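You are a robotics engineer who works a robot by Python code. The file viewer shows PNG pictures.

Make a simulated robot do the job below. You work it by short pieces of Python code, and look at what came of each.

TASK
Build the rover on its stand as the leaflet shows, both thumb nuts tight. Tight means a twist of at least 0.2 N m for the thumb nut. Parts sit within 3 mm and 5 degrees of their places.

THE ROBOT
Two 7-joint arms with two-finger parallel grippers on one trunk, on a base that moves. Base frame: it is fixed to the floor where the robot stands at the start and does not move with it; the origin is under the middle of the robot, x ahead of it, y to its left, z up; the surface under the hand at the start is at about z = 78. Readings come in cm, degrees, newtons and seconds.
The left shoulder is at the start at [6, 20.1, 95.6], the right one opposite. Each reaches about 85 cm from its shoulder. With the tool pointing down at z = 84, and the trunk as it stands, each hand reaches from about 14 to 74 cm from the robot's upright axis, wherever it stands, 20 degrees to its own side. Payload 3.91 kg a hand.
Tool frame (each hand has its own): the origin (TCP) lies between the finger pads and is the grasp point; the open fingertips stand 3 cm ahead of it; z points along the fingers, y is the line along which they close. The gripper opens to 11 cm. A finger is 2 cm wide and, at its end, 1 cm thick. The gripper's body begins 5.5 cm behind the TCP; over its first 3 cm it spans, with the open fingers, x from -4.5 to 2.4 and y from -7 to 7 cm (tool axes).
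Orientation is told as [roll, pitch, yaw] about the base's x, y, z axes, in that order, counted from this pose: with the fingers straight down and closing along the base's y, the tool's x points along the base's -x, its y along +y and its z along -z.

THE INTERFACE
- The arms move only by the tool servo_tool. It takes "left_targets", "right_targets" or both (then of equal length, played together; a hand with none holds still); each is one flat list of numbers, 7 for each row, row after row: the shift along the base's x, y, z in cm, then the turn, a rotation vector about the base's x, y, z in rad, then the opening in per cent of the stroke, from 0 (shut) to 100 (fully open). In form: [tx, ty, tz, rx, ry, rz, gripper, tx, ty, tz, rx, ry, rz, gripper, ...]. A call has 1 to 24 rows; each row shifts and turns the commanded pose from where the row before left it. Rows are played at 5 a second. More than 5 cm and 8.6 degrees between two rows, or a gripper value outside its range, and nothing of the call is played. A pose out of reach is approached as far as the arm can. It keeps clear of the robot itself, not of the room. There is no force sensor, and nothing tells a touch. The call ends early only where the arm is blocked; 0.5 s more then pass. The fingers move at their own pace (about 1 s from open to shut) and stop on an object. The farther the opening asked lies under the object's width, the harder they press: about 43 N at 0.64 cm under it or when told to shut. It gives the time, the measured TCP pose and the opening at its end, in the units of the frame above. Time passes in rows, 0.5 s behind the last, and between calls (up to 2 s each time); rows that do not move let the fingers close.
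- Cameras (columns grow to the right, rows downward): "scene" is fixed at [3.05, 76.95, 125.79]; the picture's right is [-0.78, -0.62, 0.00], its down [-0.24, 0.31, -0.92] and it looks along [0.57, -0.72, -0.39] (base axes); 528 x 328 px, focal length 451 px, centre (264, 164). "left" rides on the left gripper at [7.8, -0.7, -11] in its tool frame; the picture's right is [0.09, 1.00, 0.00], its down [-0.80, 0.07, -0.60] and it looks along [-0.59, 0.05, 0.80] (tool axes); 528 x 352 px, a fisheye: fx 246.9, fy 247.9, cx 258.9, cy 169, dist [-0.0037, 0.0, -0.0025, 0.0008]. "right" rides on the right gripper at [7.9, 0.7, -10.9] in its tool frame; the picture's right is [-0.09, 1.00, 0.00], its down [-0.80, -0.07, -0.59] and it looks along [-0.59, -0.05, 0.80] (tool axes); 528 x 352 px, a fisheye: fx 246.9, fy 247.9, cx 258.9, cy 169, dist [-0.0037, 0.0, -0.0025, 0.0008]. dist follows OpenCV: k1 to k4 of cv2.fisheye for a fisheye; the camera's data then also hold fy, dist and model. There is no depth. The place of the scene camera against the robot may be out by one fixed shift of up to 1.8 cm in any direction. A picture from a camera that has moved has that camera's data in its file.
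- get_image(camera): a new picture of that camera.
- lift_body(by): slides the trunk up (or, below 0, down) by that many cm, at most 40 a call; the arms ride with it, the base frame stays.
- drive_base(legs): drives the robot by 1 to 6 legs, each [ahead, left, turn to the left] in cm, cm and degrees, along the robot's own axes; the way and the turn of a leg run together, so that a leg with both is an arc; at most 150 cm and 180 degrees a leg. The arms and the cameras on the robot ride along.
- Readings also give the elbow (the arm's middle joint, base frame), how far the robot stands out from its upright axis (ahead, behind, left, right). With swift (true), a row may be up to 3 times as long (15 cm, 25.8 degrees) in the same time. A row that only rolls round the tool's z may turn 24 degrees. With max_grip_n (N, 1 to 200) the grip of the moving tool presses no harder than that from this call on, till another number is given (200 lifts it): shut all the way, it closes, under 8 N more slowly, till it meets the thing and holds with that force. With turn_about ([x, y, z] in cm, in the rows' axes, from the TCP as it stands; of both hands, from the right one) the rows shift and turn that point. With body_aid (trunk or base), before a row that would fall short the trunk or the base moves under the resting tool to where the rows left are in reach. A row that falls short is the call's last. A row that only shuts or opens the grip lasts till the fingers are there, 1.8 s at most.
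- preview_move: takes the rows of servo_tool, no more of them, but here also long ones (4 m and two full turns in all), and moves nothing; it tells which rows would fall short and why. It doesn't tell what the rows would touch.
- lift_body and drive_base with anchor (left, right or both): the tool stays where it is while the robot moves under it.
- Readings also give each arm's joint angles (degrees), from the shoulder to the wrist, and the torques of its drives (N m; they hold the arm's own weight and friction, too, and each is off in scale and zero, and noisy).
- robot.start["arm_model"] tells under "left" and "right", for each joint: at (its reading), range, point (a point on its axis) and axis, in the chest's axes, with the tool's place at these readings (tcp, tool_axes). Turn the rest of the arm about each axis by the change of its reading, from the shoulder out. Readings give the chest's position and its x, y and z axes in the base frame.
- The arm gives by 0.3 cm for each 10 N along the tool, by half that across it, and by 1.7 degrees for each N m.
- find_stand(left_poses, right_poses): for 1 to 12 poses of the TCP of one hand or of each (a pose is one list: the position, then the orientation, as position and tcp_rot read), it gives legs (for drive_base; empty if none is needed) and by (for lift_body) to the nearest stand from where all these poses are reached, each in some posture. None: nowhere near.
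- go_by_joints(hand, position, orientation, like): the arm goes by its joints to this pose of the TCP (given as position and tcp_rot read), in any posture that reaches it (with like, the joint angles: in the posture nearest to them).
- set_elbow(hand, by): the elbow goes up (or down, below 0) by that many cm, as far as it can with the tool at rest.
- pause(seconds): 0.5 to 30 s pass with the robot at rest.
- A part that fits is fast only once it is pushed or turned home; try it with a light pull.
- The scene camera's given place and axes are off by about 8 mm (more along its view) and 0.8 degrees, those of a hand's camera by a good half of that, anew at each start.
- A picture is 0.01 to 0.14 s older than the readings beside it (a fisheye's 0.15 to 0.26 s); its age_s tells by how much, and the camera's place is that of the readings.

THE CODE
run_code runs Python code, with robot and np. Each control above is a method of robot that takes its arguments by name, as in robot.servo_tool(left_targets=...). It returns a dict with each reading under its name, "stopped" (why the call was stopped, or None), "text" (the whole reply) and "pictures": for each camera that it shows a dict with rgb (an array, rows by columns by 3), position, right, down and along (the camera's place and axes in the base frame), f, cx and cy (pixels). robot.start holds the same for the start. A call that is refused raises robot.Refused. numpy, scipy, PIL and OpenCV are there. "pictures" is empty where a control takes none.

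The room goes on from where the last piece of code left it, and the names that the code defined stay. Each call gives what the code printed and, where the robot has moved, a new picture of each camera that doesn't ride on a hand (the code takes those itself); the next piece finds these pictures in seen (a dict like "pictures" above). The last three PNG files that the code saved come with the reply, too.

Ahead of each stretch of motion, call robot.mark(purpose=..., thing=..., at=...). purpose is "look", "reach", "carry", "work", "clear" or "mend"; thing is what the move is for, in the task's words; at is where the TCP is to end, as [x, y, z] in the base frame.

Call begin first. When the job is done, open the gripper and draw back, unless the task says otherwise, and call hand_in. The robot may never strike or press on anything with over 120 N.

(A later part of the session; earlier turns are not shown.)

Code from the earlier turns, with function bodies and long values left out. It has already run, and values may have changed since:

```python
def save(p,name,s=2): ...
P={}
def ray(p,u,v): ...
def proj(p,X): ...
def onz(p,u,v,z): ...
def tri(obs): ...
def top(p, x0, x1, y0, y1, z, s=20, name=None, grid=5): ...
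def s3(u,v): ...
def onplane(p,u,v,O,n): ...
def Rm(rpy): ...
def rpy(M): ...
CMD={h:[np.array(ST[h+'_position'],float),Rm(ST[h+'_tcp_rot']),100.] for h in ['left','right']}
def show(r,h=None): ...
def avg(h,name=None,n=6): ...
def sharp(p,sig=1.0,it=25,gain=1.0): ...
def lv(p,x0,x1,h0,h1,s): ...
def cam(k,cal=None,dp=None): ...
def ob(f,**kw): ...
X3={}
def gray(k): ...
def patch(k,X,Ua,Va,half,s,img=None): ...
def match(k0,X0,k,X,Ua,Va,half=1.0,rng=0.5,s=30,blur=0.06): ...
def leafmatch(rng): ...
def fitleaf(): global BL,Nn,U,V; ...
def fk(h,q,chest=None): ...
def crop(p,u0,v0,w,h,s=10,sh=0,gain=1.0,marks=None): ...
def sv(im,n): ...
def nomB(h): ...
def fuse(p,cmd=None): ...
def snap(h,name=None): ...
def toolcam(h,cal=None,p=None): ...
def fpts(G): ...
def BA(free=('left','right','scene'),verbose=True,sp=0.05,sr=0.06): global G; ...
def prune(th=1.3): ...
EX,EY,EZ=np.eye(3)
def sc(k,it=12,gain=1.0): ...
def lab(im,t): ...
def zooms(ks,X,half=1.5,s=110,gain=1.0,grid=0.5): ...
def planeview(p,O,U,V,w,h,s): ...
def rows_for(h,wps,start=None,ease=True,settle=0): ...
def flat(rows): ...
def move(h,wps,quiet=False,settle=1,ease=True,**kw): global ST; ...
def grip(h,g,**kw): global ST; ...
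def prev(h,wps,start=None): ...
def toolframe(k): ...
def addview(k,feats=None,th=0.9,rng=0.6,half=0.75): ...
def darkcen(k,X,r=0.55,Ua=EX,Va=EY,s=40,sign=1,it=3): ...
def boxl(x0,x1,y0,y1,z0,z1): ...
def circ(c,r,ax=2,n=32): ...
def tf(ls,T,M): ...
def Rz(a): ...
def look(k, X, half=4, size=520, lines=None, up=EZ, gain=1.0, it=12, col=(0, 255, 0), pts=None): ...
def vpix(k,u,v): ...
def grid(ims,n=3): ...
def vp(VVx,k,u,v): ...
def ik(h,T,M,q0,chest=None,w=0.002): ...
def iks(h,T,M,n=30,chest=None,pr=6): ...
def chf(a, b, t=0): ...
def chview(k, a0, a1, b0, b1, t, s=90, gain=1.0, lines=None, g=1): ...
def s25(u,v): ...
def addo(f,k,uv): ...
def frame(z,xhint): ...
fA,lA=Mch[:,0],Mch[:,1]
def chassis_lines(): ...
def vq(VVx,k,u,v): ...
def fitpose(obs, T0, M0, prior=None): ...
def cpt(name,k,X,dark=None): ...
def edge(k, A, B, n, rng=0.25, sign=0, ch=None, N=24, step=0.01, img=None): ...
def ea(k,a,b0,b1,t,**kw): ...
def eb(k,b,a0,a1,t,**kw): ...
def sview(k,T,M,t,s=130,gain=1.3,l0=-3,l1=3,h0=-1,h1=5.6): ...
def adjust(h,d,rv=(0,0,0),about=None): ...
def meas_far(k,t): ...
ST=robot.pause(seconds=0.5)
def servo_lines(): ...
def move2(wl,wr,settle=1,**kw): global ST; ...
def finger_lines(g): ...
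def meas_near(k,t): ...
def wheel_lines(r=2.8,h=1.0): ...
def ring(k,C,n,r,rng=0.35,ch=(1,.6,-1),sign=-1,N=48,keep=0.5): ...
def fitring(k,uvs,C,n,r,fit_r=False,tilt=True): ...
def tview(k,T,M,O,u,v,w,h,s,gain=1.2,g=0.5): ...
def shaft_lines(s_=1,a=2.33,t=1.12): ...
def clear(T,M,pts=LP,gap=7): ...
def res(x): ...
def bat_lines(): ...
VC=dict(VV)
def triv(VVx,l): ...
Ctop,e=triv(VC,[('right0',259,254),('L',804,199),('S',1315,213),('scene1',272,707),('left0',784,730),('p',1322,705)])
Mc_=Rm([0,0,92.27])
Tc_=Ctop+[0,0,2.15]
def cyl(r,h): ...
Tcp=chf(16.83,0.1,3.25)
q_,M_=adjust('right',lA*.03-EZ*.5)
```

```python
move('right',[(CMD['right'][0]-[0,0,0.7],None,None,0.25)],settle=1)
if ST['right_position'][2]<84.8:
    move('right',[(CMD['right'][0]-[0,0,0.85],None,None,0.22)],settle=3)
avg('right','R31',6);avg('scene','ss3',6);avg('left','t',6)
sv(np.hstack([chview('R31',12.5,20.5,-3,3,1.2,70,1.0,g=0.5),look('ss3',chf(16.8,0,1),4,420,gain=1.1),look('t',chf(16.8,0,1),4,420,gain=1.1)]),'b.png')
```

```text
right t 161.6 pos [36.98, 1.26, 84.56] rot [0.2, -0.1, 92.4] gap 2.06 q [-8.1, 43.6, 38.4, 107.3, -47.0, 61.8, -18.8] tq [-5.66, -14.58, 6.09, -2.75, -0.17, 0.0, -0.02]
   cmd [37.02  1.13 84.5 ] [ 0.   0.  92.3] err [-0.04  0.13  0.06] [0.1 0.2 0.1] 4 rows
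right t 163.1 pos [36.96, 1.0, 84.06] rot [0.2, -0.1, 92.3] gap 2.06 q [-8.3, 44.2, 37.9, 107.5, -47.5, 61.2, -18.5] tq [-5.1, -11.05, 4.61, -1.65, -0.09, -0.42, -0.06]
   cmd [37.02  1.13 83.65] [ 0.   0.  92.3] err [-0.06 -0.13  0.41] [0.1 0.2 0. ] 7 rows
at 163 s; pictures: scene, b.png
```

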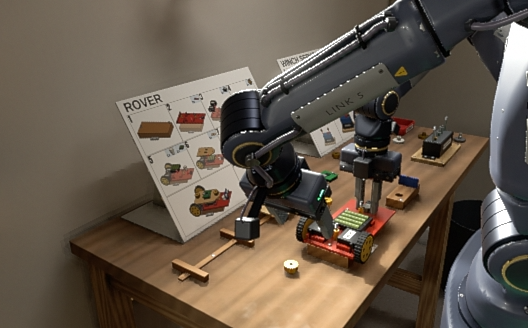

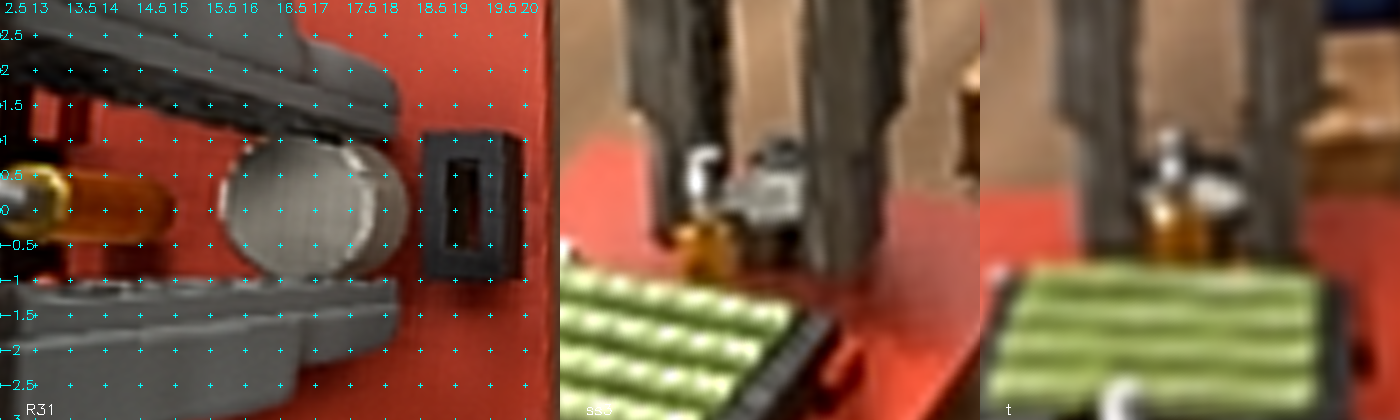

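```python
print(X3['dk_hf'],X3['dk_hr'],X3['n4'],X3['n1'])
robot.mark(purpose='clear',thing='ball caster',at=[37,1.1,89])
move('right',[([37.02,1.13,83.98],None,None,1.0)],settle=0,ease=False,quiet=True)
grip('right',34)
move('right',[([37.02,1.1,88.5],None,34,2)],settle=0,quiet=True,ease=False)
Md=Rm([0,0,92.5]);Td=np.array([54.8,6.5,81.7])
N4=X3['n4'].copy()
robot.mark(purpose='reach',thing='deck',at=Td.tolist())
move2([([42,26,93],Rm([0,-15,-25]),88,3,8.3),([53,12,90],Rm([0,0,70]),88,3,8.3),(Td+[0,0,2.6],Md,88,2.2)],[([42,-10,92],[0,0,105],40,3),([55,-25,91],[0,0,120],40,3)],settle=3)
avg('left','u',6);avg('right','R32',6)
hF,d1=darkcen('u',[55.05,.53,79.65]);hR,d2=darkcen('u',[54.58,11,79.65]);print(hF,d1,hR,d2)
sv(top(sc('u'),48,61,-2,14,79.65,70,None,1),'a.png');save(sc('R32'),'b.png',2.5)
```

```text
[55.06403055  0.47400987 79.61371617] [54.6018136  10.95210145 79.57365987] [ 60.2833107  -26.76184008  79.50672586] [39.83249267 24.10467982 79.37279408]
right t 164.5 pos [36.93, 1.16, 84.07] rot [0.2, 0.0, 92.3] gap 3.7 q [-8.4, 44.1, 37.9, 107.5, -47.4, 61.3, -18.5] tq [-5.4, -15.06, 6.08, -2.67, -0.14, 0.09, -0.08]
left t 172.5 pos [54.94, 6.39, 84.5] rot [0.1, 0.2, 92.2] gap 9.66 q [-30.0, 51.1, -20.3, 75.3, -3.8, 61.2, 110.3] tq [-5.75, -14.04, 0.49, -5.14, -0.1, -0.23, 0.22]
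right t 172.5 pos [54.98, -25.0, 90.97] rot [0.0, -0.1, 120.0] gap 4.47 q [23.8, 41.4, 43.1, 75.1, -47.1, 81.5, -96.4] tq [-7.02, -19.25, 6.89, -3.14, -0.13, 0.09, -0.06]
    left err [ 0.14 -0.11  0.2 ] [-0.2  0.1 -0.3]
    right err [-0.02  0.   -0.03] [0.1 0.  0. ]
[55.0268447   0.45349734 79.65      ] 0.6678394 [54.56849867 10.93077026 79.65      ] 0.6113908
at 173 s; pictures: scene, a.png, b.png
```

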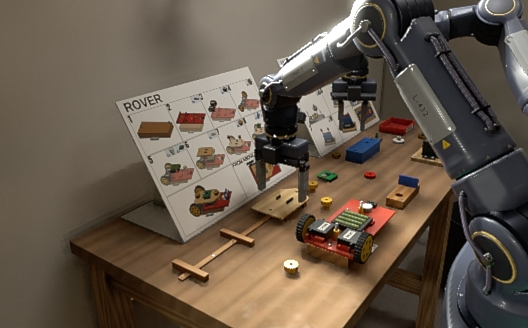

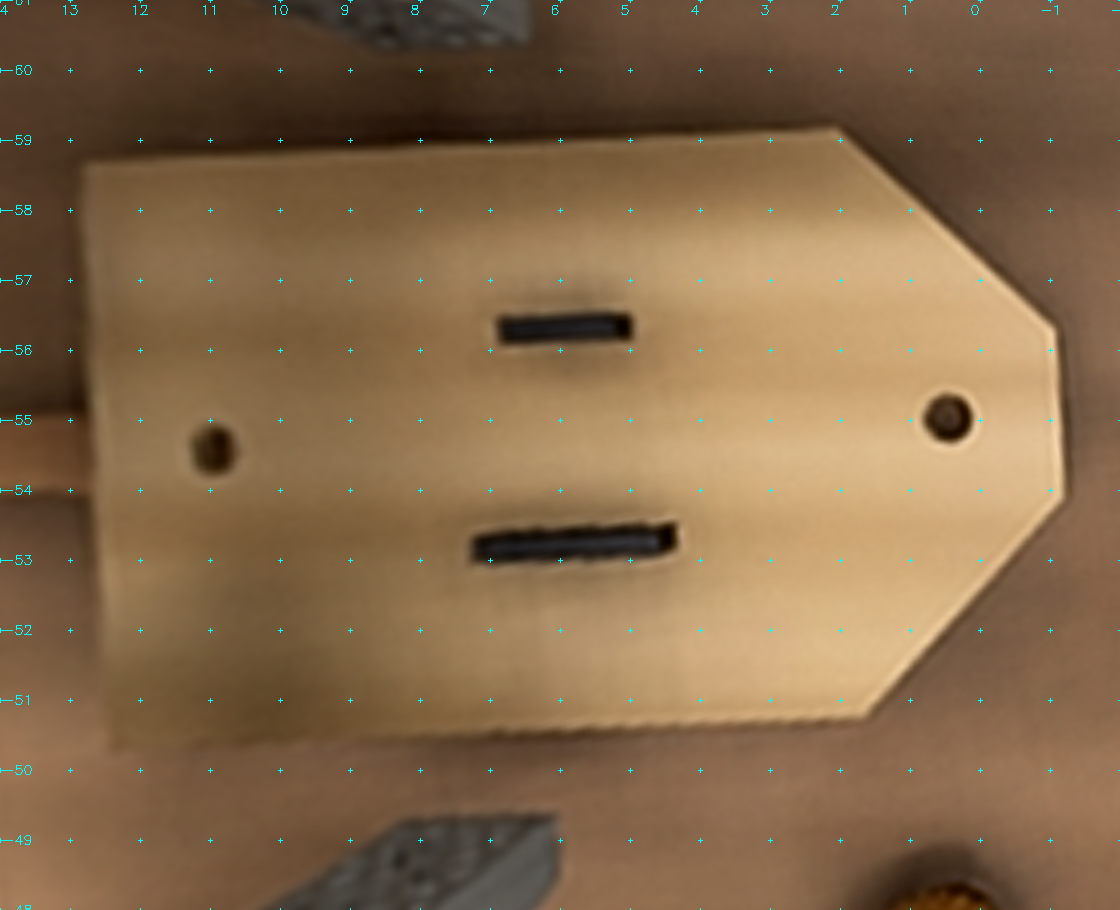

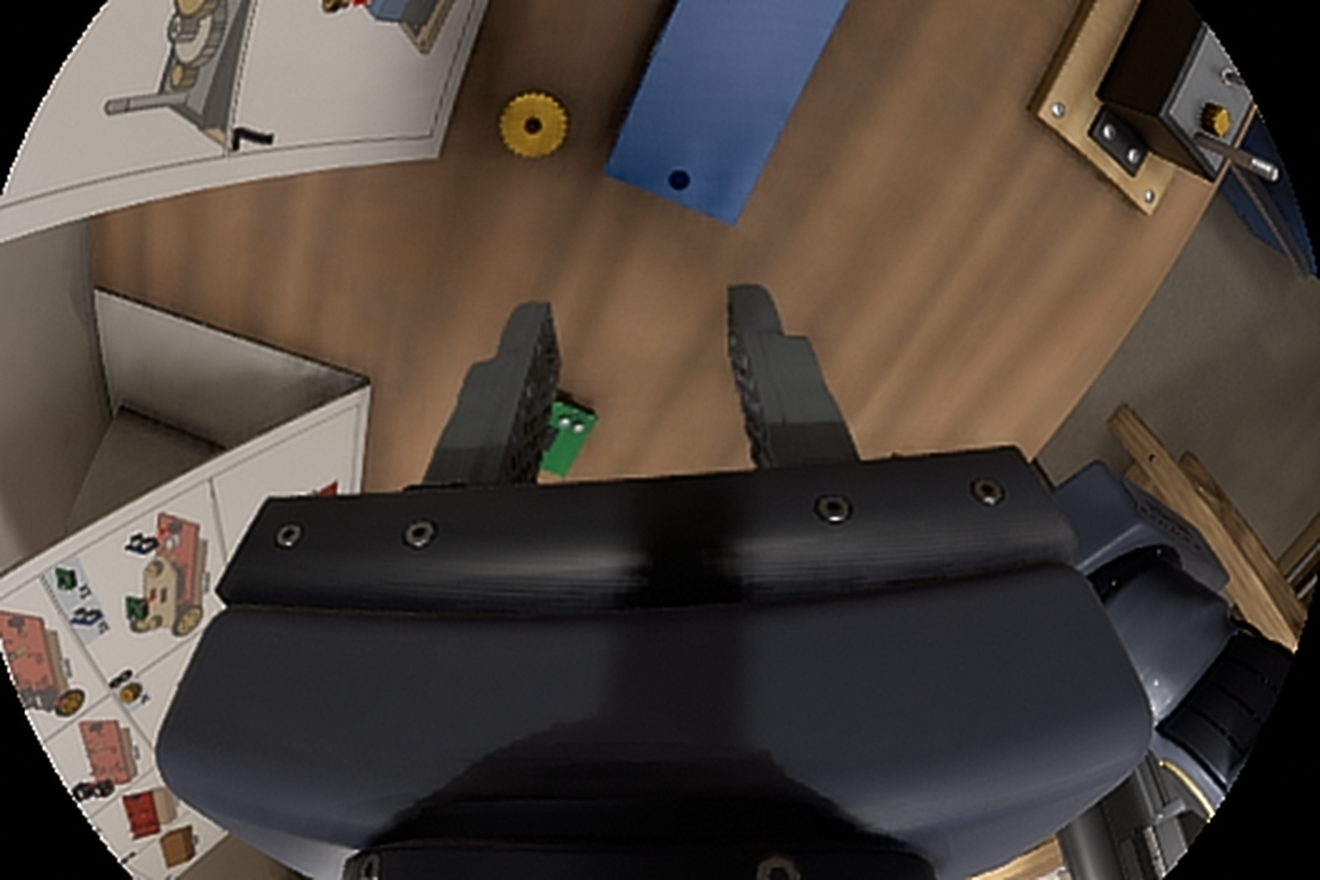

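```python
move('left',[([54.68,6.55,81.58],Md,86,1.2)],settle=0)
grip('left',66)
avg('left','v',6)
Tv,Mv=toolframe('v')
hF,d1=darkcen('v',[55.05,.45,79.65]);hR,d2=darkcen('v',[54.58,10.93,79.65]);print(hF,d1,hR,d2)
dF,dR=Mv.T@(hF-Tv),Mv.T@(hR-Tv);print(dF,dR)
Mdp=Rm([0,0,92.3]);Tdp=chf(3.34,0.05,2.6)-Mdp@dR;print(Tdp)
if 8<ST['left_finger_gap']<8.6:
    robot.mark(purpose='carry',thing='deck',at=Tdp.tolist())
    move('left',[([54.68,6.55,84],None,None,1.5),([50,7.5,88],None,None,2.8),(Tdp+[2,0,3.5],Mdp,None,3),(Tdp+[0,0,1.85],Mdp,None,1.2)],settle=3)
    avg('left','w',6);avg('scene','sw',6)
    sv(np.vstack([chview('w',0,21,-5,5,4.45,70,1.0,g=1),chview('w',0,21,-5,5,0,70,1.0,g=1)]),'b.png')
    sv(look('sw',chf(8,0,3),9,800,gain=1.1),'c.png')
```

```text
left t 173.6 pos [54.84, 6.41, 81.64] rot [0.3, -0.1, 92.2] gap 9.45 q [-29.2, 53.3, -20.3, 76.6, -3.5, 57.7, 110.2] tq [-5.53, -14.21, 0.34, -5.17, -0.09, -0.35, 0.27]
   cmd [54.68  6.55 81.58] [ 0.   0.  92.5] err [ 0.16 -0.14  0.06] [ 0.1  0.3 -0.3] 4 rows
left t 174.4 pos [54.85, 6.41, 81.67] rot [0.0, -0.4, 92.3] gap 8.26 q [-29.5, 53.3, -20.5, 76.8, -3.8, 57.5, 110.5] tq [-5.62, -14.32, 0.39, -5.01, -0.13, -0.26, 0.2]
[55.15325501  0.51597686 79.65      ] 0.6731255 [54.72095658 11.02356105 79.65      ] 0.6523247
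[ 5.89424051 -0.0064692   2.03749119] [-4.62201773  0.00749268  2.10325622]
[36.59760184  9.98586242 85.40325622]
left t 177.5 pos [36.65, 9.75, 87.27] rot [0.0, -0.4, 92.3] gap 8.26 q [-46.0, 24.0, -26.0, 116.1, -11.3, 50.1, 121.4] tq [-3.29, -5.79, 1.04, -4.36, -0.11, -0.29, 0.23]
   cmd [36.6   9.99 87.25] [ 0.   0.  92.3] err [ 0.05 -0.24  0.02] [ 0.4  0.  -0. ] 15 rows
at 178 s; pictures: scene, b.png, c.png
```

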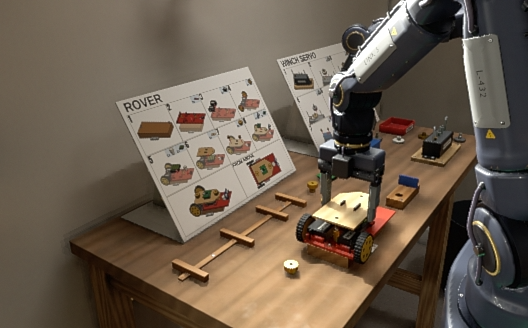

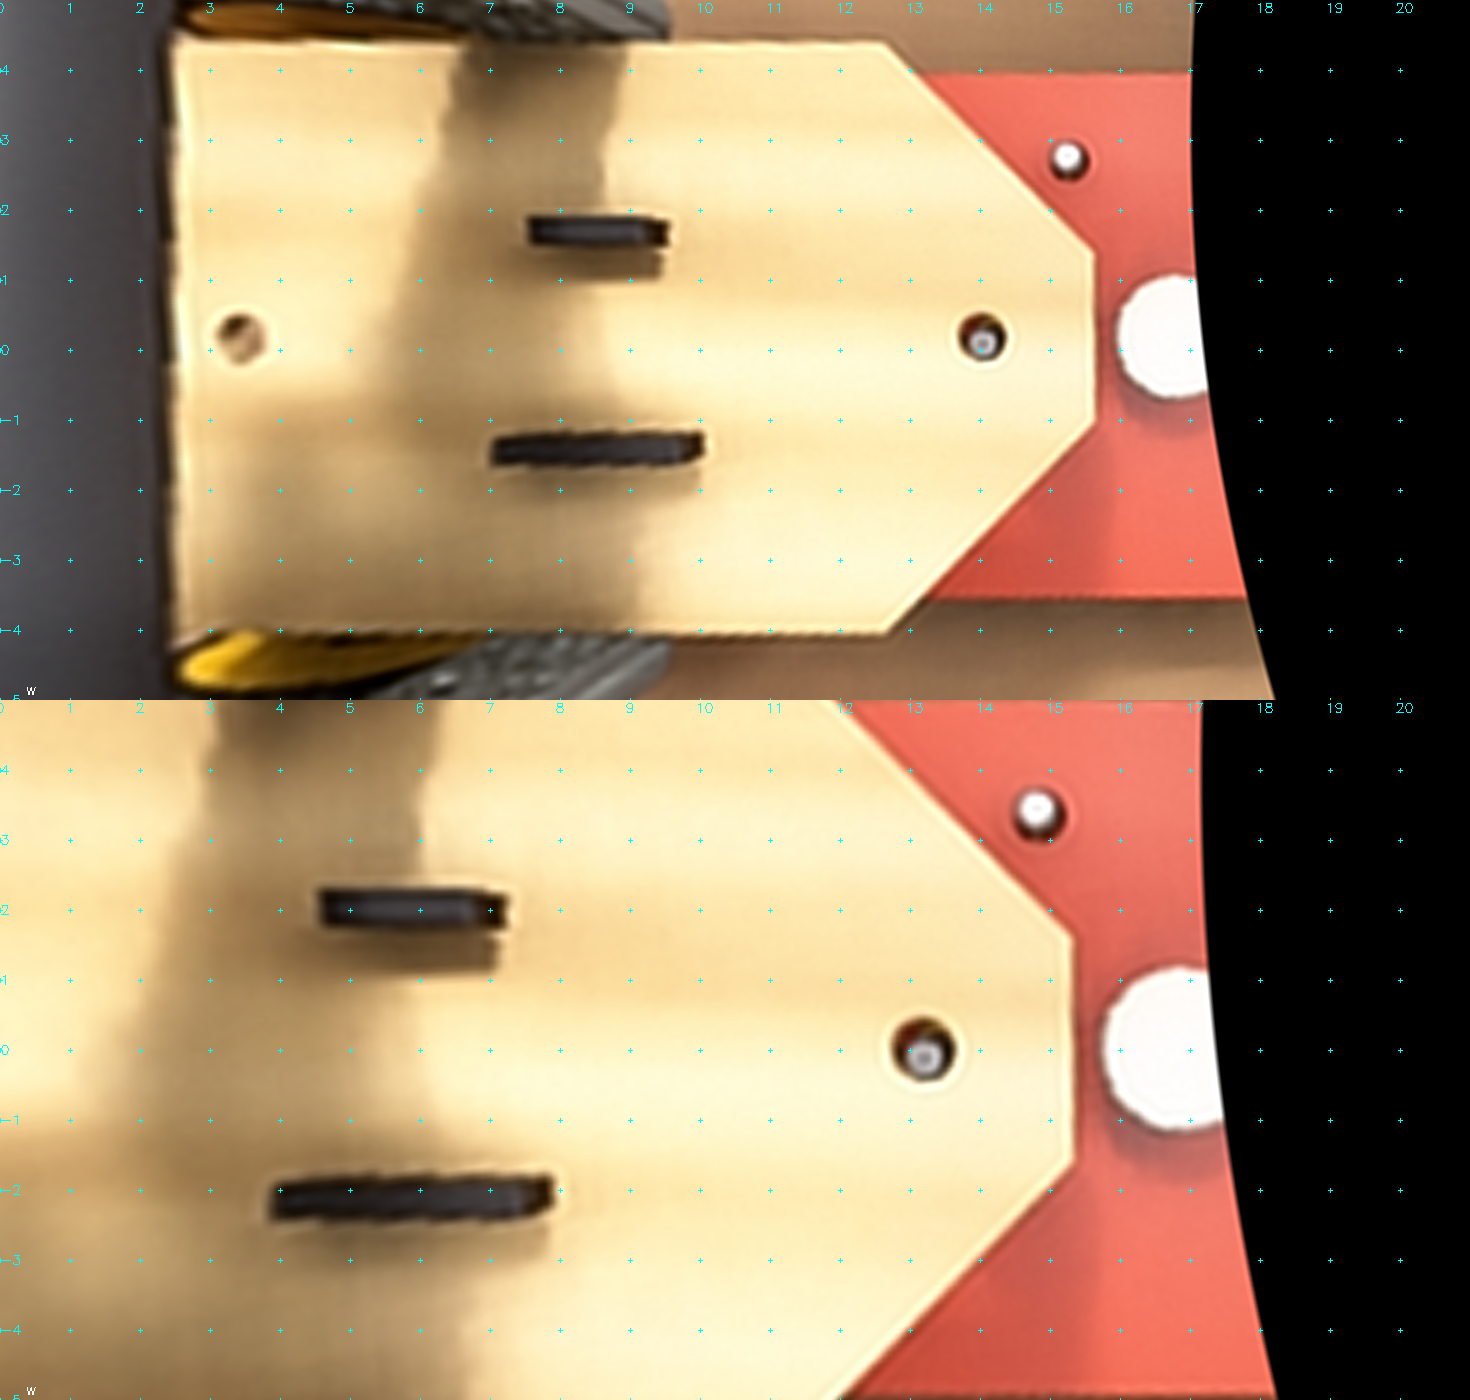

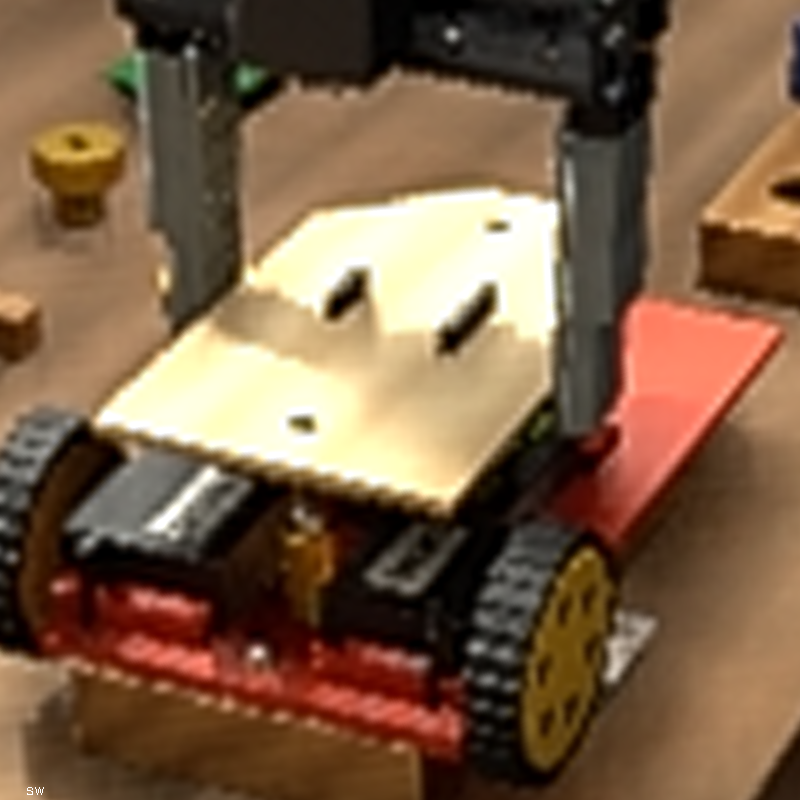

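```python
q_,M_=adjust('left',fA*-.12+lA*-.12-EZ*.3)
move('left',[(q_,M_,None,0.2,2),(q_-[0,0,0.75],M_,None,0.2)],settle=3)
avg('left','x',6)
sv(chview('x',0,18,-5,5,3.45,80,1.0,g=1),'b.png')
```

```text
left t 179.4 pos [36.56, 9.97, 86.29] rot [0.0, -0.4, 92.3] gap 8.26 q [-45.4, 25.0, -26.0, 117.2, -11.2, 47.9, 121.2] tq [-3.42, -6.63, 0.89, -4.32, -0.1, -0.3, 0.24]
   cmd [36.47 10.1  86.2 ] [ 0.   0.  92.3] err [ 0.09 -0.13  0.09] [ 0.4  0.  -0. ] 9 rows
at 179 s; pictures: scene, b.png
```

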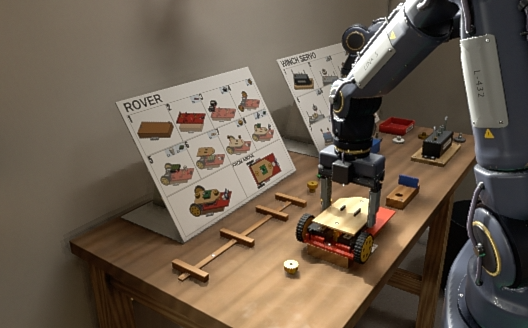

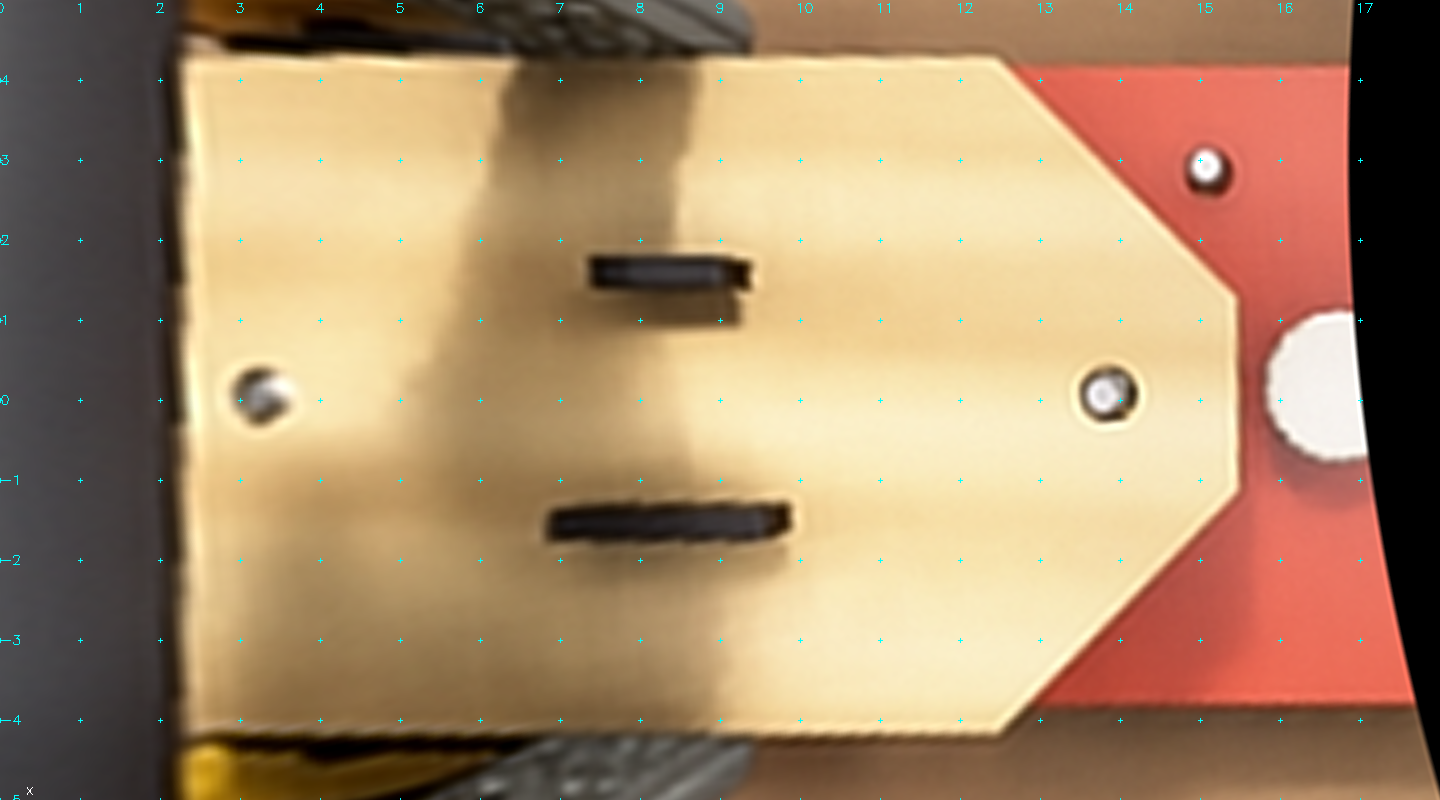

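```python
move('left',[(CMD['left'][0]-[0,0,1.35],None,None,0.27)],settle=3)
avg('left','y',6);avg('scene','sy',6)
sv(chview('y',0,18,-5,5,2.45,70,1.0,g=1),'b.png');sv(look('sy',chf(6,0,2),8,800,gain=1.1),'c.png')
```

```text
left t 181.1 pos [36.57, 9.99, 85.36] rot [0.1, -0.4, 92.3] gap 8.26 q [-44.6, 26.5, -25.8, 117.7, -10.8, 45.9, 120.8] tq [-2.84, -4.55, 0.86, -3.6, -0.05, -0.97, 0.24]
   cmd [36.47 10.1  84.85] [ 0.   0.  92.3] err [ 0.1  -0.11  0.51] [0.4 0.1 0. ] 8 rows
at 181 s; pictures: scene, b.png, c.png
```

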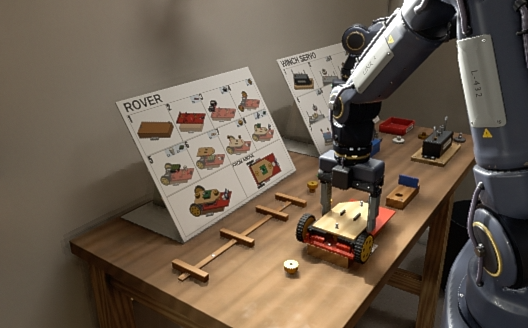

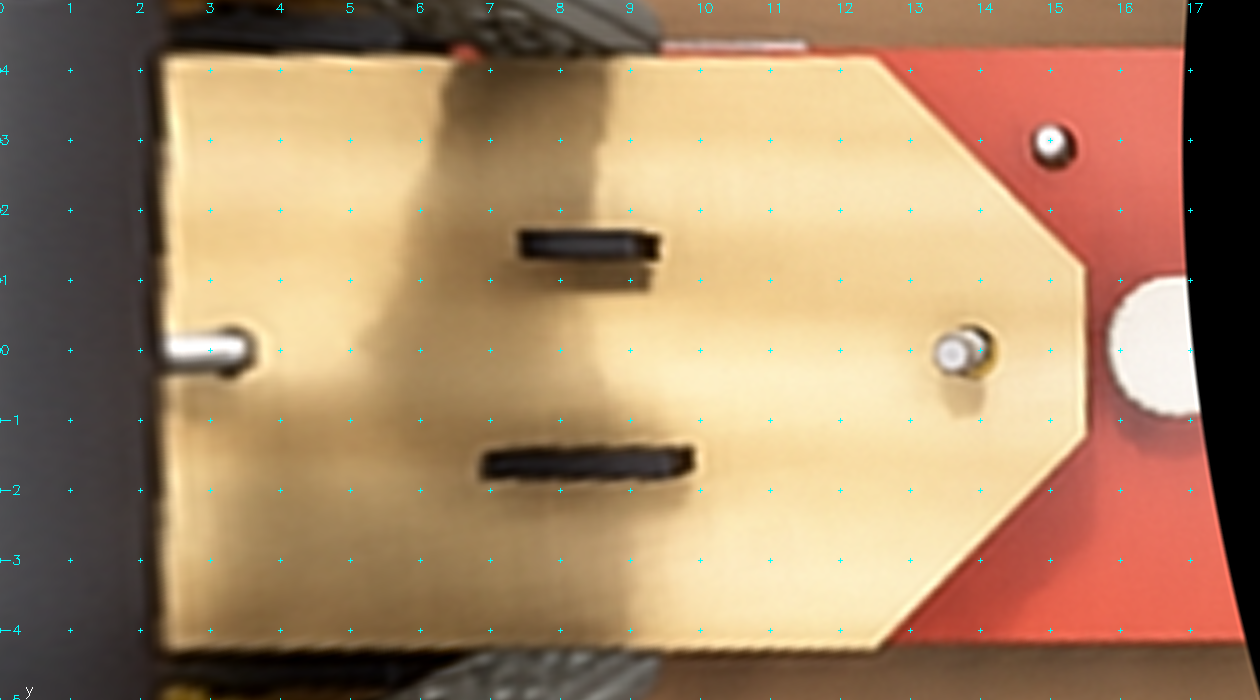

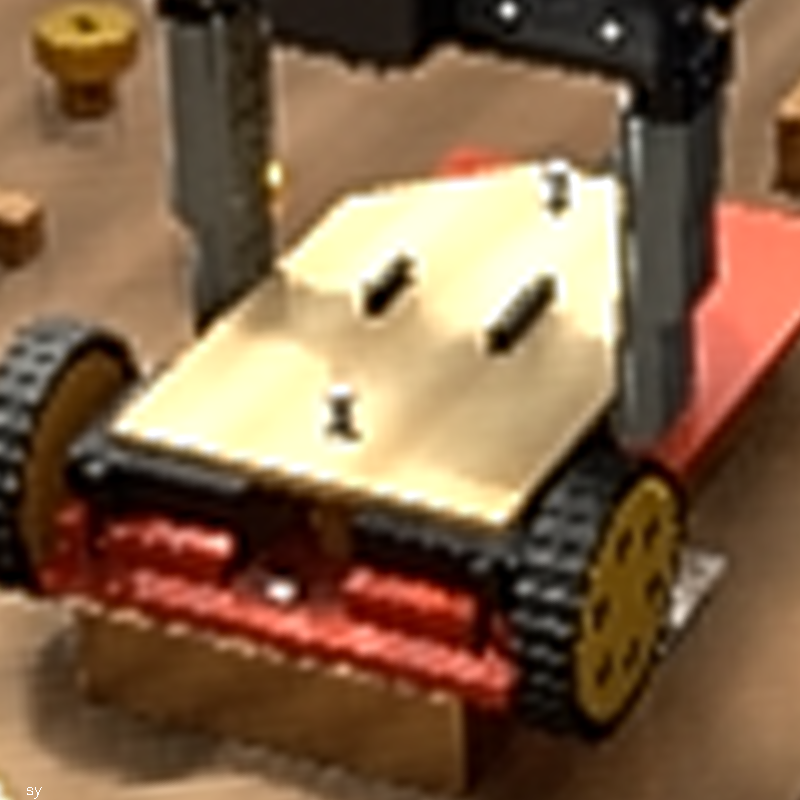

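```python
robot.mark(purpose='clear',thing='deck',at=[36.5,11,90])
move('left',[([36.47,10.1,85.22],None,None,1.0)],settle=0,ease=False,quiet=True)
grip('left',88)
move('left',[([36.5,10.1,88.5],None,88,1.8),([37,15,90.5],[0,0,100],60,2.5)],settle=3,quiet=True)
avg('left','z',6)
N1=np.array([39.83,24.1,78.0]);Mn1=Rm([0,0,135]);Tn1=N1+[0,0,3.42]
robot.mark(purpose='reach',thing='thumb nut',at=Tn1.tolist())
move('left',[([39.5,23,89.5],[0,0,128],40,3),(Tn1+[0,0,2.5],Mn1,40,2)],settle=3)
avg('left','aa',6)
def nut_lines(): return circ([0,0,1.4],1.25)+circ([0,0,.4],1.25)+circ([0,0,1.4],.3)+circ([0,0,0],.75)
sv(grid([look(k,N1+[0,0,.8],2.5,lines=tf(nut_lines(),N1,np.eye(3)),gain=1.3) for k in ['aa','K','J']]),'a.png')
sv(chview('z',-1,16,-7,7,2.55,80,1.0,g=1),'b.png')
print(darkcen('aa',N1+[0,0,1.4],.55))
```

```text
left t 182.5 pos [36.49, 10.01, 85.42] rot [0.0, -0.4, 92.3] gap 9.68 q [-44.9, 26.3, -25.9, 117.8, -10.9, 46.1, 121.0] tq [-3.19, -6.43, 0.69, -4.13, -0.11, -0.28, 0.22]
left t 187.1 pos [39.9, 23.89, 84.1] rot [-0.1, -0.3, 134.7] gap 4.35 q [-31.7, 24.5, -39.6, 114.7, -7.2, 44.4, 134.8] tq [-3.76, -6.23, 0.41, -3.89, -0.14, -0.25, 0.25]
   cmd [39.83 24.1  83.92] [  0.   0. 135.] err [ 0.07 -0.21  0.18] [ 0.3  0.1 -0.3] 12 rows
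(array([39.74962972, 24.12850143, 79.4       ]), np.float32(0.63147366))
at 187 s; pictures: scene, a.png, b.png
```

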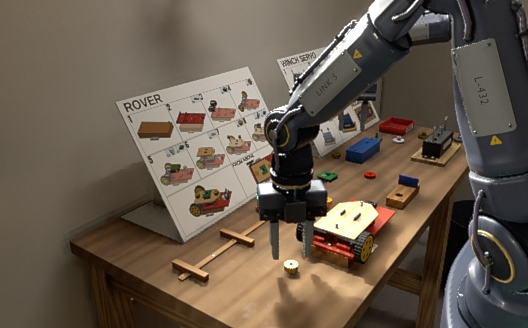

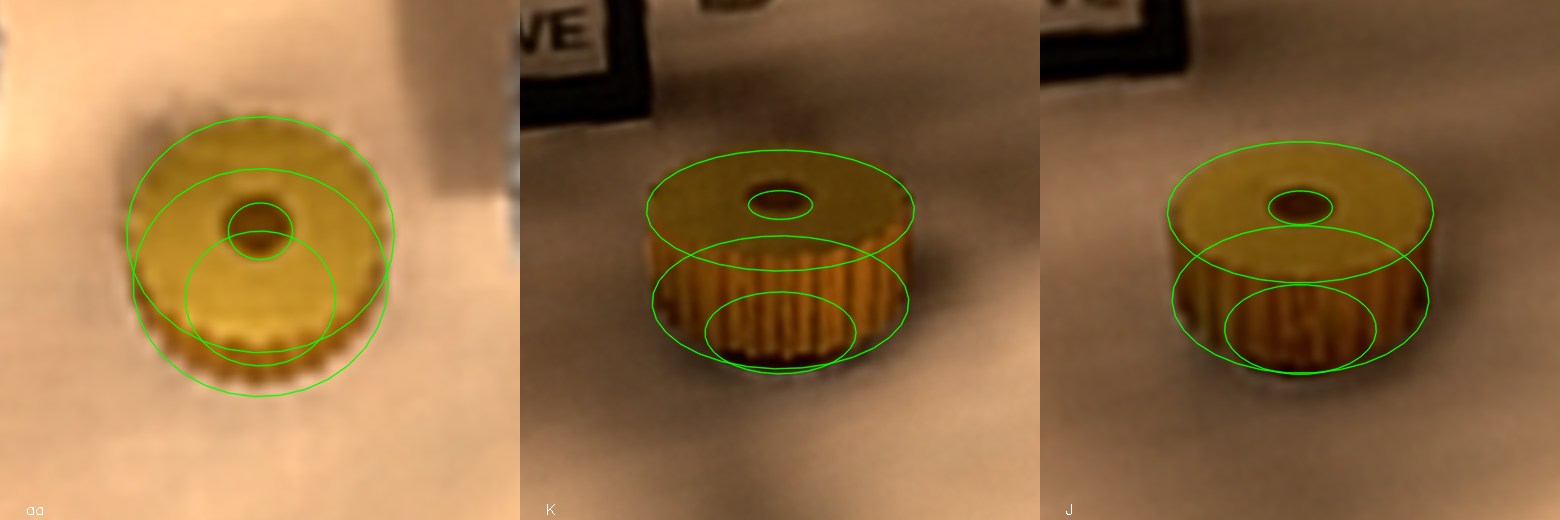

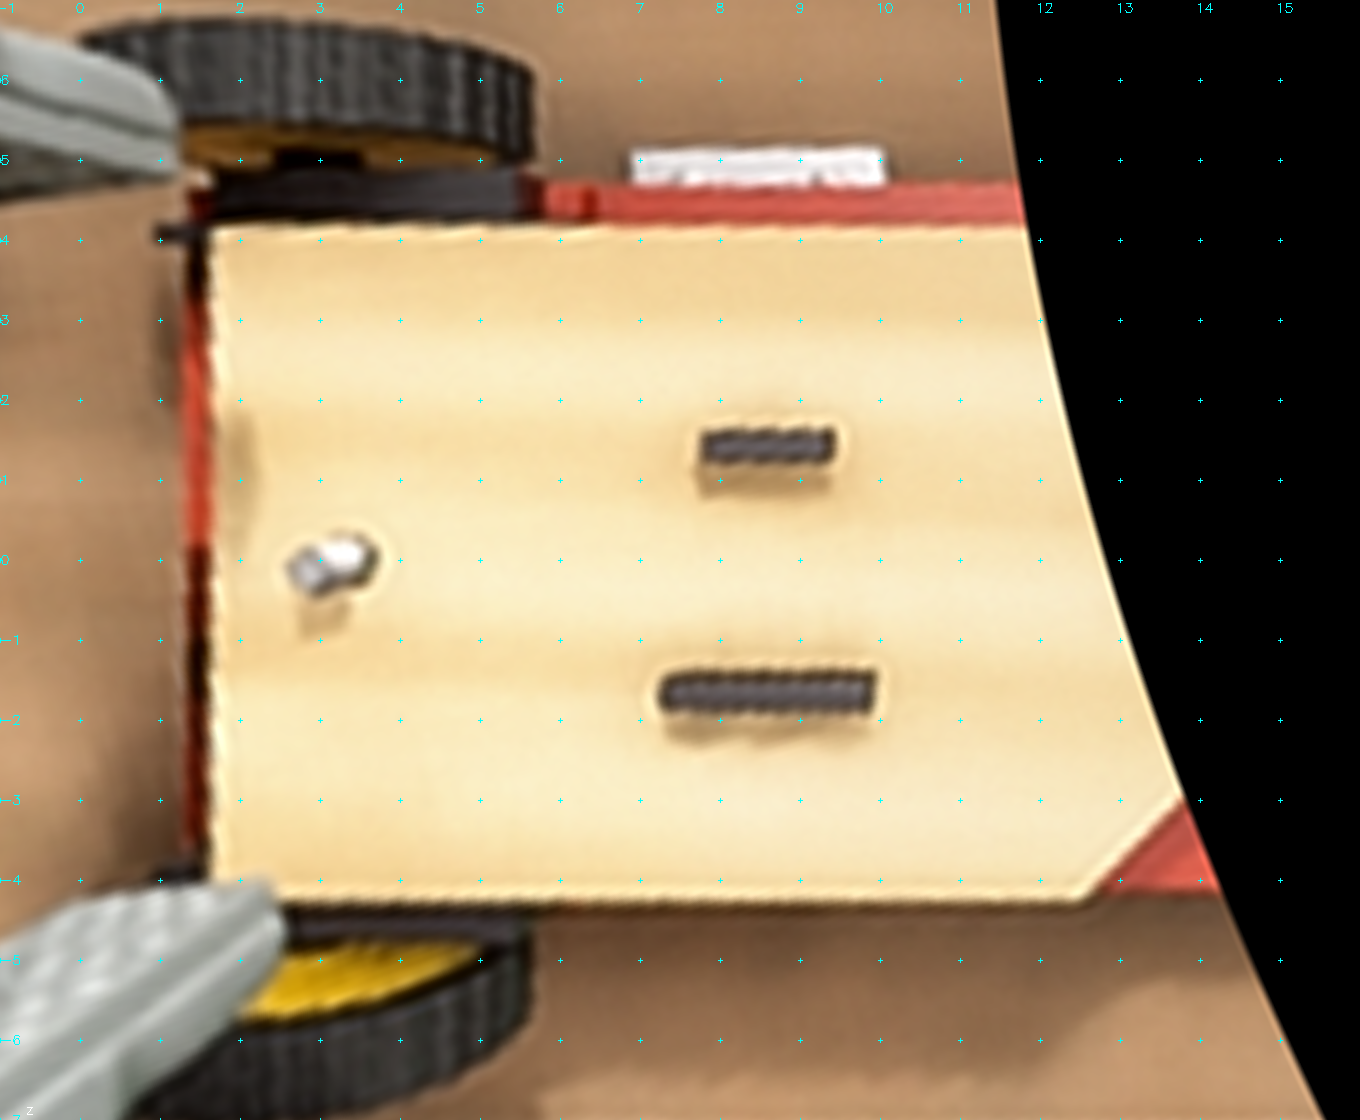

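```python
import inspect
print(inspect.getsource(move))
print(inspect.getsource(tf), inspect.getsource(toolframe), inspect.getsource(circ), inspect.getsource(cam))
avg('left','ab',6)
T,M=toolframe('ab');print(T,rpy(M))
N1m=np.array([39.76,24.13,78.0])
im1=look('ab',N1m+[0,0,1.4],4.5,700,lines=tf(nut_lines(),N1m,np.eye(3))+tf(finger_lines(4.35),T,M))
sv(im1,'a.png')
save(P['ab'],'b.png',2)
```

```text
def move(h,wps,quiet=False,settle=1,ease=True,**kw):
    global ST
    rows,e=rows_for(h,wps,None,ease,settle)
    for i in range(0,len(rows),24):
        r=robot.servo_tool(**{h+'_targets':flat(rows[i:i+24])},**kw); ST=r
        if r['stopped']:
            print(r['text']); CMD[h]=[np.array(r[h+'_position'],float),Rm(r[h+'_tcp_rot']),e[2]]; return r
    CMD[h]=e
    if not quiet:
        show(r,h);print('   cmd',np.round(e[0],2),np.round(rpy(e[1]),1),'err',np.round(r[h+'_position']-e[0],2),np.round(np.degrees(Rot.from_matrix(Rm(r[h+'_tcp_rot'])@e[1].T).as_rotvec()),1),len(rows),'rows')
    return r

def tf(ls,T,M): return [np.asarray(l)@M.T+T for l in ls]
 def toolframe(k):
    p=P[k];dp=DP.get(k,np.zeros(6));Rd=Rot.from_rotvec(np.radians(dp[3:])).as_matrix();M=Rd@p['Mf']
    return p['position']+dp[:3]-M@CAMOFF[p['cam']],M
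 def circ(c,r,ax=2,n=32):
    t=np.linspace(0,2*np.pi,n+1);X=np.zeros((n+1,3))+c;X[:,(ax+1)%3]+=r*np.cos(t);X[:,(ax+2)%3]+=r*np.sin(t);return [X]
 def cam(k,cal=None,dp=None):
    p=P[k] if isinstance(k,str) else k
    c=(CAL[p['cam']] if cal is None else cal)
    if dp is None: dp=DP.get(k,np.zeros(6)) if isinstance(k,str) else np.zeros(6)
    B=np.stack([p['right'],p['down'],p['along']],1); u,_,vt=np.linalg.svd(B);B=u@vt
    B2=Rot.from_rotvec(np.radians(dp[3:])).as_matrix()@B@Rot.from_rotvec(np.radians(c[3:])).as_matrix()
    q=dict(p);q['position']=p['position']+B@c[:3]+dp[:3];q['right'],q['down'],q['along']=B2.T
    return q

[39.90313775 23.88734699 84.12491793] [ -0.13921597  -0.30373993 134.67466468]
at 187 s; pictures: a.png, b.png
```

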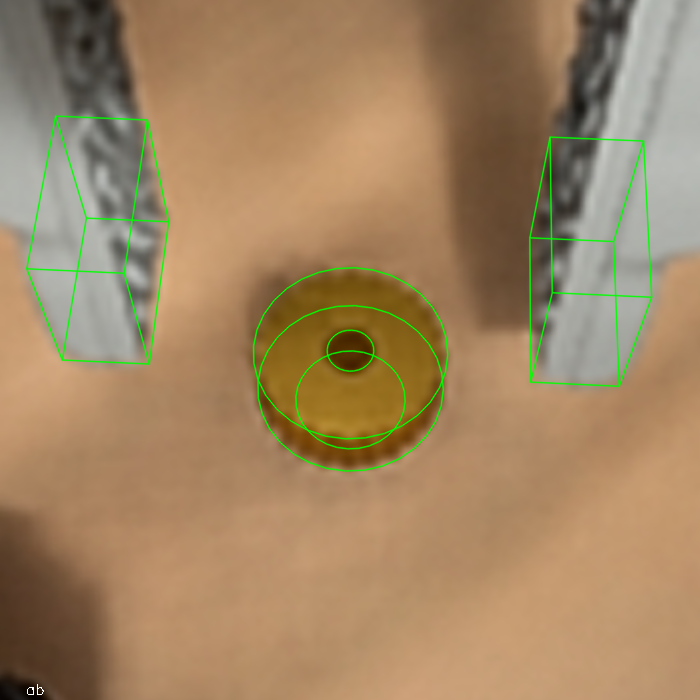

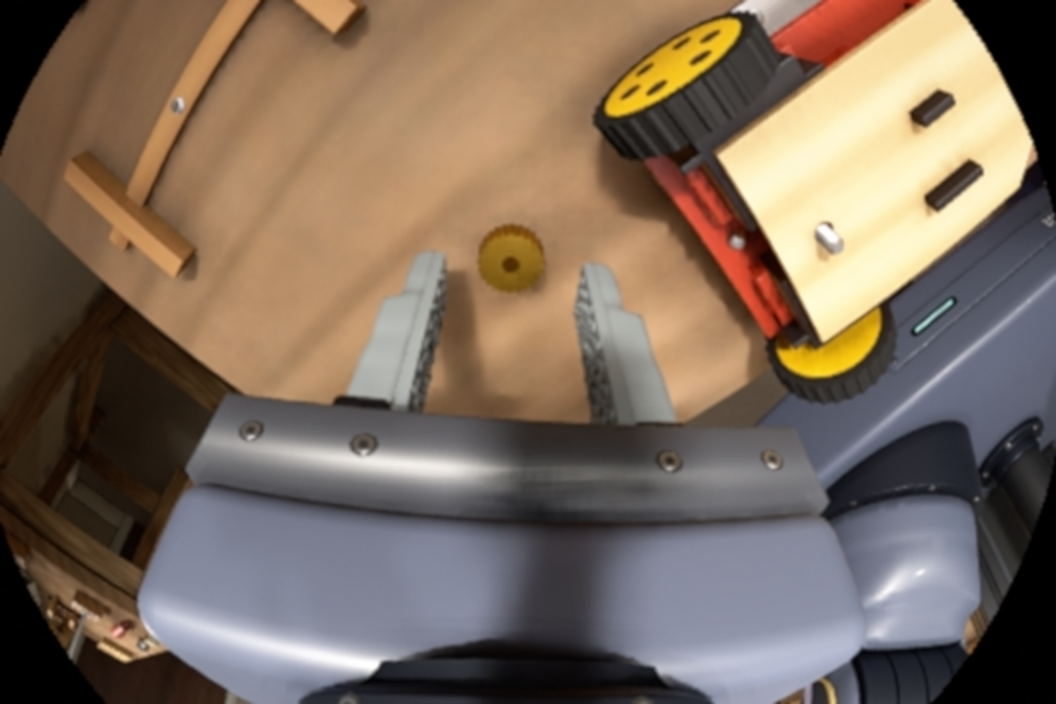

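```python
robot.mark(purpose='reach',thing='thumb nut',at=[39.76,24.13,81.47])
r=move('left',[([39.69,24.32,81.33],[0,0,135.3],34,1.5)],settle=2)
avg('left','ac',6)
T,M=toolframe('ac');print(T,rpy(M))
im1=look('ac',N1m+[0,0,1.4],3.2,700,lines=tf(nut_lines(),N1m,np.eye(3))+tf(finger_lines(ST['left_finger_gap']),T,M))
sv(im1,'a.png')
print('nut in tool',M.T@(N1m+[0,0,1.45]-T))
```

```text
left t 188.8 pos [39.76, 24.3, 81.5] rot [0.0, -0.1, 135.3] gap 3.77 q [-28.4, 27.6, -38.4, 116.2, -5.0, 39.2, 132.8] tq [-3.59, -7.0, 0.21, -3.7, -0.17, -0.24, 0.19]
   cmd [39.69 24.32 81.33] [  0.    0.  135.3] err [ 0.07 -0.02  0.17] [0.1 0.1 0. ] 6 rows
[39.77980174 24.26747653 81.45013971] [-6.47508102e-04 -2.11055157e-03  1.35341173e+02]
nut in tool [0.08261862 0.11172863 2.0001354 ]
at 189 s; pictures: scene, a.png
```

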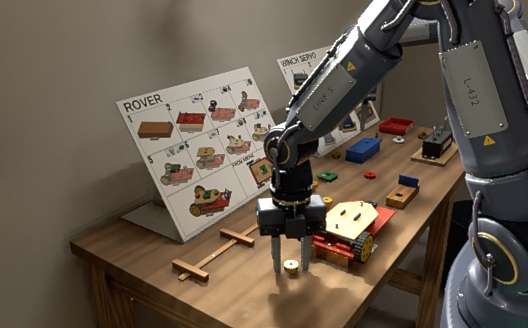

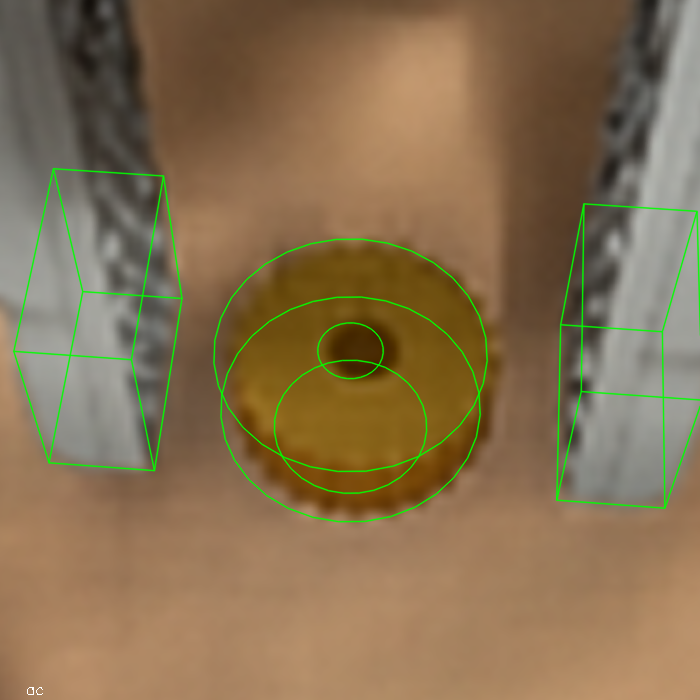

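```python
for k in ['aa','ab','ac']:
    T,M=toolframe(k)
    for z in [79.35,79.45]:
        X,d=darkcen(k,[39.76,24.18,z],0.6)
        print(k,z,np.round(X,2),round(d,2),np.round(M.T@(X-T),2))
```

```text
aa 79.35 [39.73 24.15 79.35] 0.63 [-0.28 -0.05  4.78]
aa 79.45 [39.77 24.11 79.45] 0.63 [-0.23 -0.05  4.68]
ab 79.35 [39.73 24.15 79.35] 0.63 [-0.28 -0.05  4.78]
ab 79.45 [39.77 24.11 79.45] 0.63 [-0.23 -0.05  4.68]
ac 79.35 [39.8  24.25 79.35] 0.63 [ 0.02 -0.    2.1 ]
ac 79.45 [39.84 24.21 79.45] 0.63 [ 0.08 -0.01  2.  ]
at 189 s; pictures: none, as the robot has not moved
```

```python
r=grip('left',0,max_grip_n=20)
print(r['text'])
avg('left','ad',6)
T,M=toolframe('ad')
for z in [2.0,2.05,2.1]:
    X,d=darkcen('ad',T+M@np.array([0.05,0,z]),0.6,M[:,0],M[:,1]);print(np.round(M.T@(X-T),3),d)
im1=look('ad',T+M@np.array([0.05,0,2.05]),3.2,700,lines=tf(finger_lines(ST['left_finger_gap']),T,M))
sv(im1,'a.png')
S1=chf(3.36,0.03,3.55);print(S1)
```

```text
left t 190.4 pos [39.74, 24.21, 81.43] rot [0.1, -0.2, 135.3] gap 2.36 q [-28.4, 27.8, -38.4, 116.1, -5.0, 39.3, 132.8] tq [-3.56, -6.28, 0.37, -4.11, -0.01, -0.34, 0.22]
t: 190.4
left_position: [39.74, 24.21, 81.43]
left_tcp_rot: [0.1, -0.2, 135.3]
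left_finger_gap: 2.36
left_joint angles: [-28.4, 27.8, -38.4, 116.1, -5.0, 39.3, 132.8]
left_joint torques: [-3.56, -6.28, 0.37, -4.11, -0.01, -0.34, 0.22]
left_elbow: [19.78, 23.37, 126.11]
right_position: [54.96, -24.91, 90.99]
right_tcp_rot: [0.0, -0.1, 120.0]
right_finger_gap: 4.47
right_joint angles: [23.7, 41.5, 43.0, 75.0, -47.1, 81.5, -96.4]
right_joint torques: [-7.07, -19.61, 6.98, -3.09, -0.14, 0.06, -0.04]
right_elbow: [26.23, -37.29, 116.52]
left joints allow a turn about the tool's z of: [350.0, -100.0]
trunk travel left (down, up): [-40.0, 19.0]
robot x, y, heading: [-0.3, 0.16, -0.0]
stands out: [61.0, 28.7, 29.9, 45.3]
chest position: [0.3, 0.01, 95.58]
chest axes: [[1.0, 0.0, -0.0021], [0.0, 1.0, 0.0003], [0.0021, -0.0003, 1.0]]
[7.7e-02 1.0e-03 2.0e+00] 0.63176036
[0.046 0.004 2.05 ] 0.6340104
[0.015 0.006 2.1  ] 0.6366681
[36.38543321 14.58307945 84.25      ]
at 190 s; pictures: scene, a.png
```

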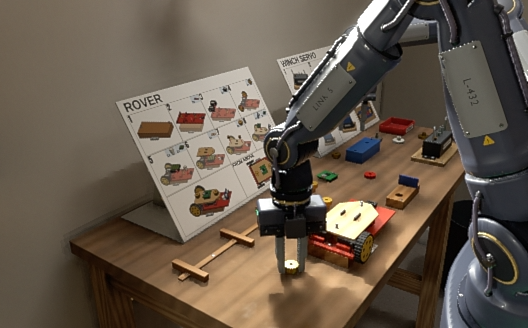

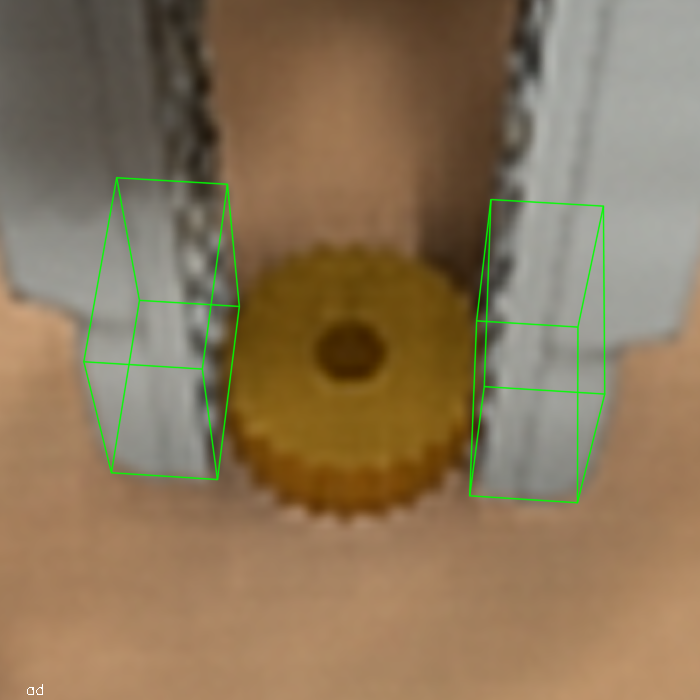

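```python
NUT={'left':np.array([0.06,0.0,3.45])}
S1=np.array([36.40,14.59,84.25])
Ms=Rm([0,0,140])
Tt=S1-Ms@NUT['left'];print(Tt)
robot.mark(purpose='carry',thing='thumb nut',at=list(np.round(Tt,2)))
r=move('left',[([39.6,24.0,86.0],None,None,3),([38.9,21.8,89.6],None,None,3),([37.2,17,90.7],None,None,3),(Tt+[-0.07,0.08,2.8],Ms,None,2)],settle=3)
avg('left','ae',8)
T,M=toolframe('ae');print(T,rpy(M))
X,d=darkcen('ae',T+M@np.array([0.05,0,2.02]),0.6,M[:,0],M[:,1]);print('nut',np.round(M.T@(X-T),3),d)
im1=look('ae',S1,2.2,700,lines=circ(S1,0.25)+circ(S1-[0,0,.97],0.3),gain=0.9)
im2=look('ae',S1,2.2,700,gain=0.9)
sv(np.hstack([im1,im2]),'a.png');save(P['ae'],'b.png',2)
```

```text
[36.35403733 14.62856726 87.7       ]
left t 192.9 pos [36.39, 14.62, 90.65] rot [0.3, -0.1, 139.6] gap 2.36 q [-52.7, 17.0, -39.2, 116.0, -10.2, 56.2, 160.0] tq [-2.98, -3.66, 0.88, -4.72, -0.13, -0.28, 0.22]
   cmd [36.28 14.71 90.5 ] [  0.   0. 140.] err [ 0.11 -0.09  0.15] [-0.2  0.3 -0.4] 12 rows
[36.41703041 14.59400592 90.58031082] [ 2.91703266e-01 -5.07652477e-02  1.39581466e+02]
nut [ 0.075 -0.012  2.02 ] 0.62433815
at 193 s; pictures: scene, a.png, b.png
```

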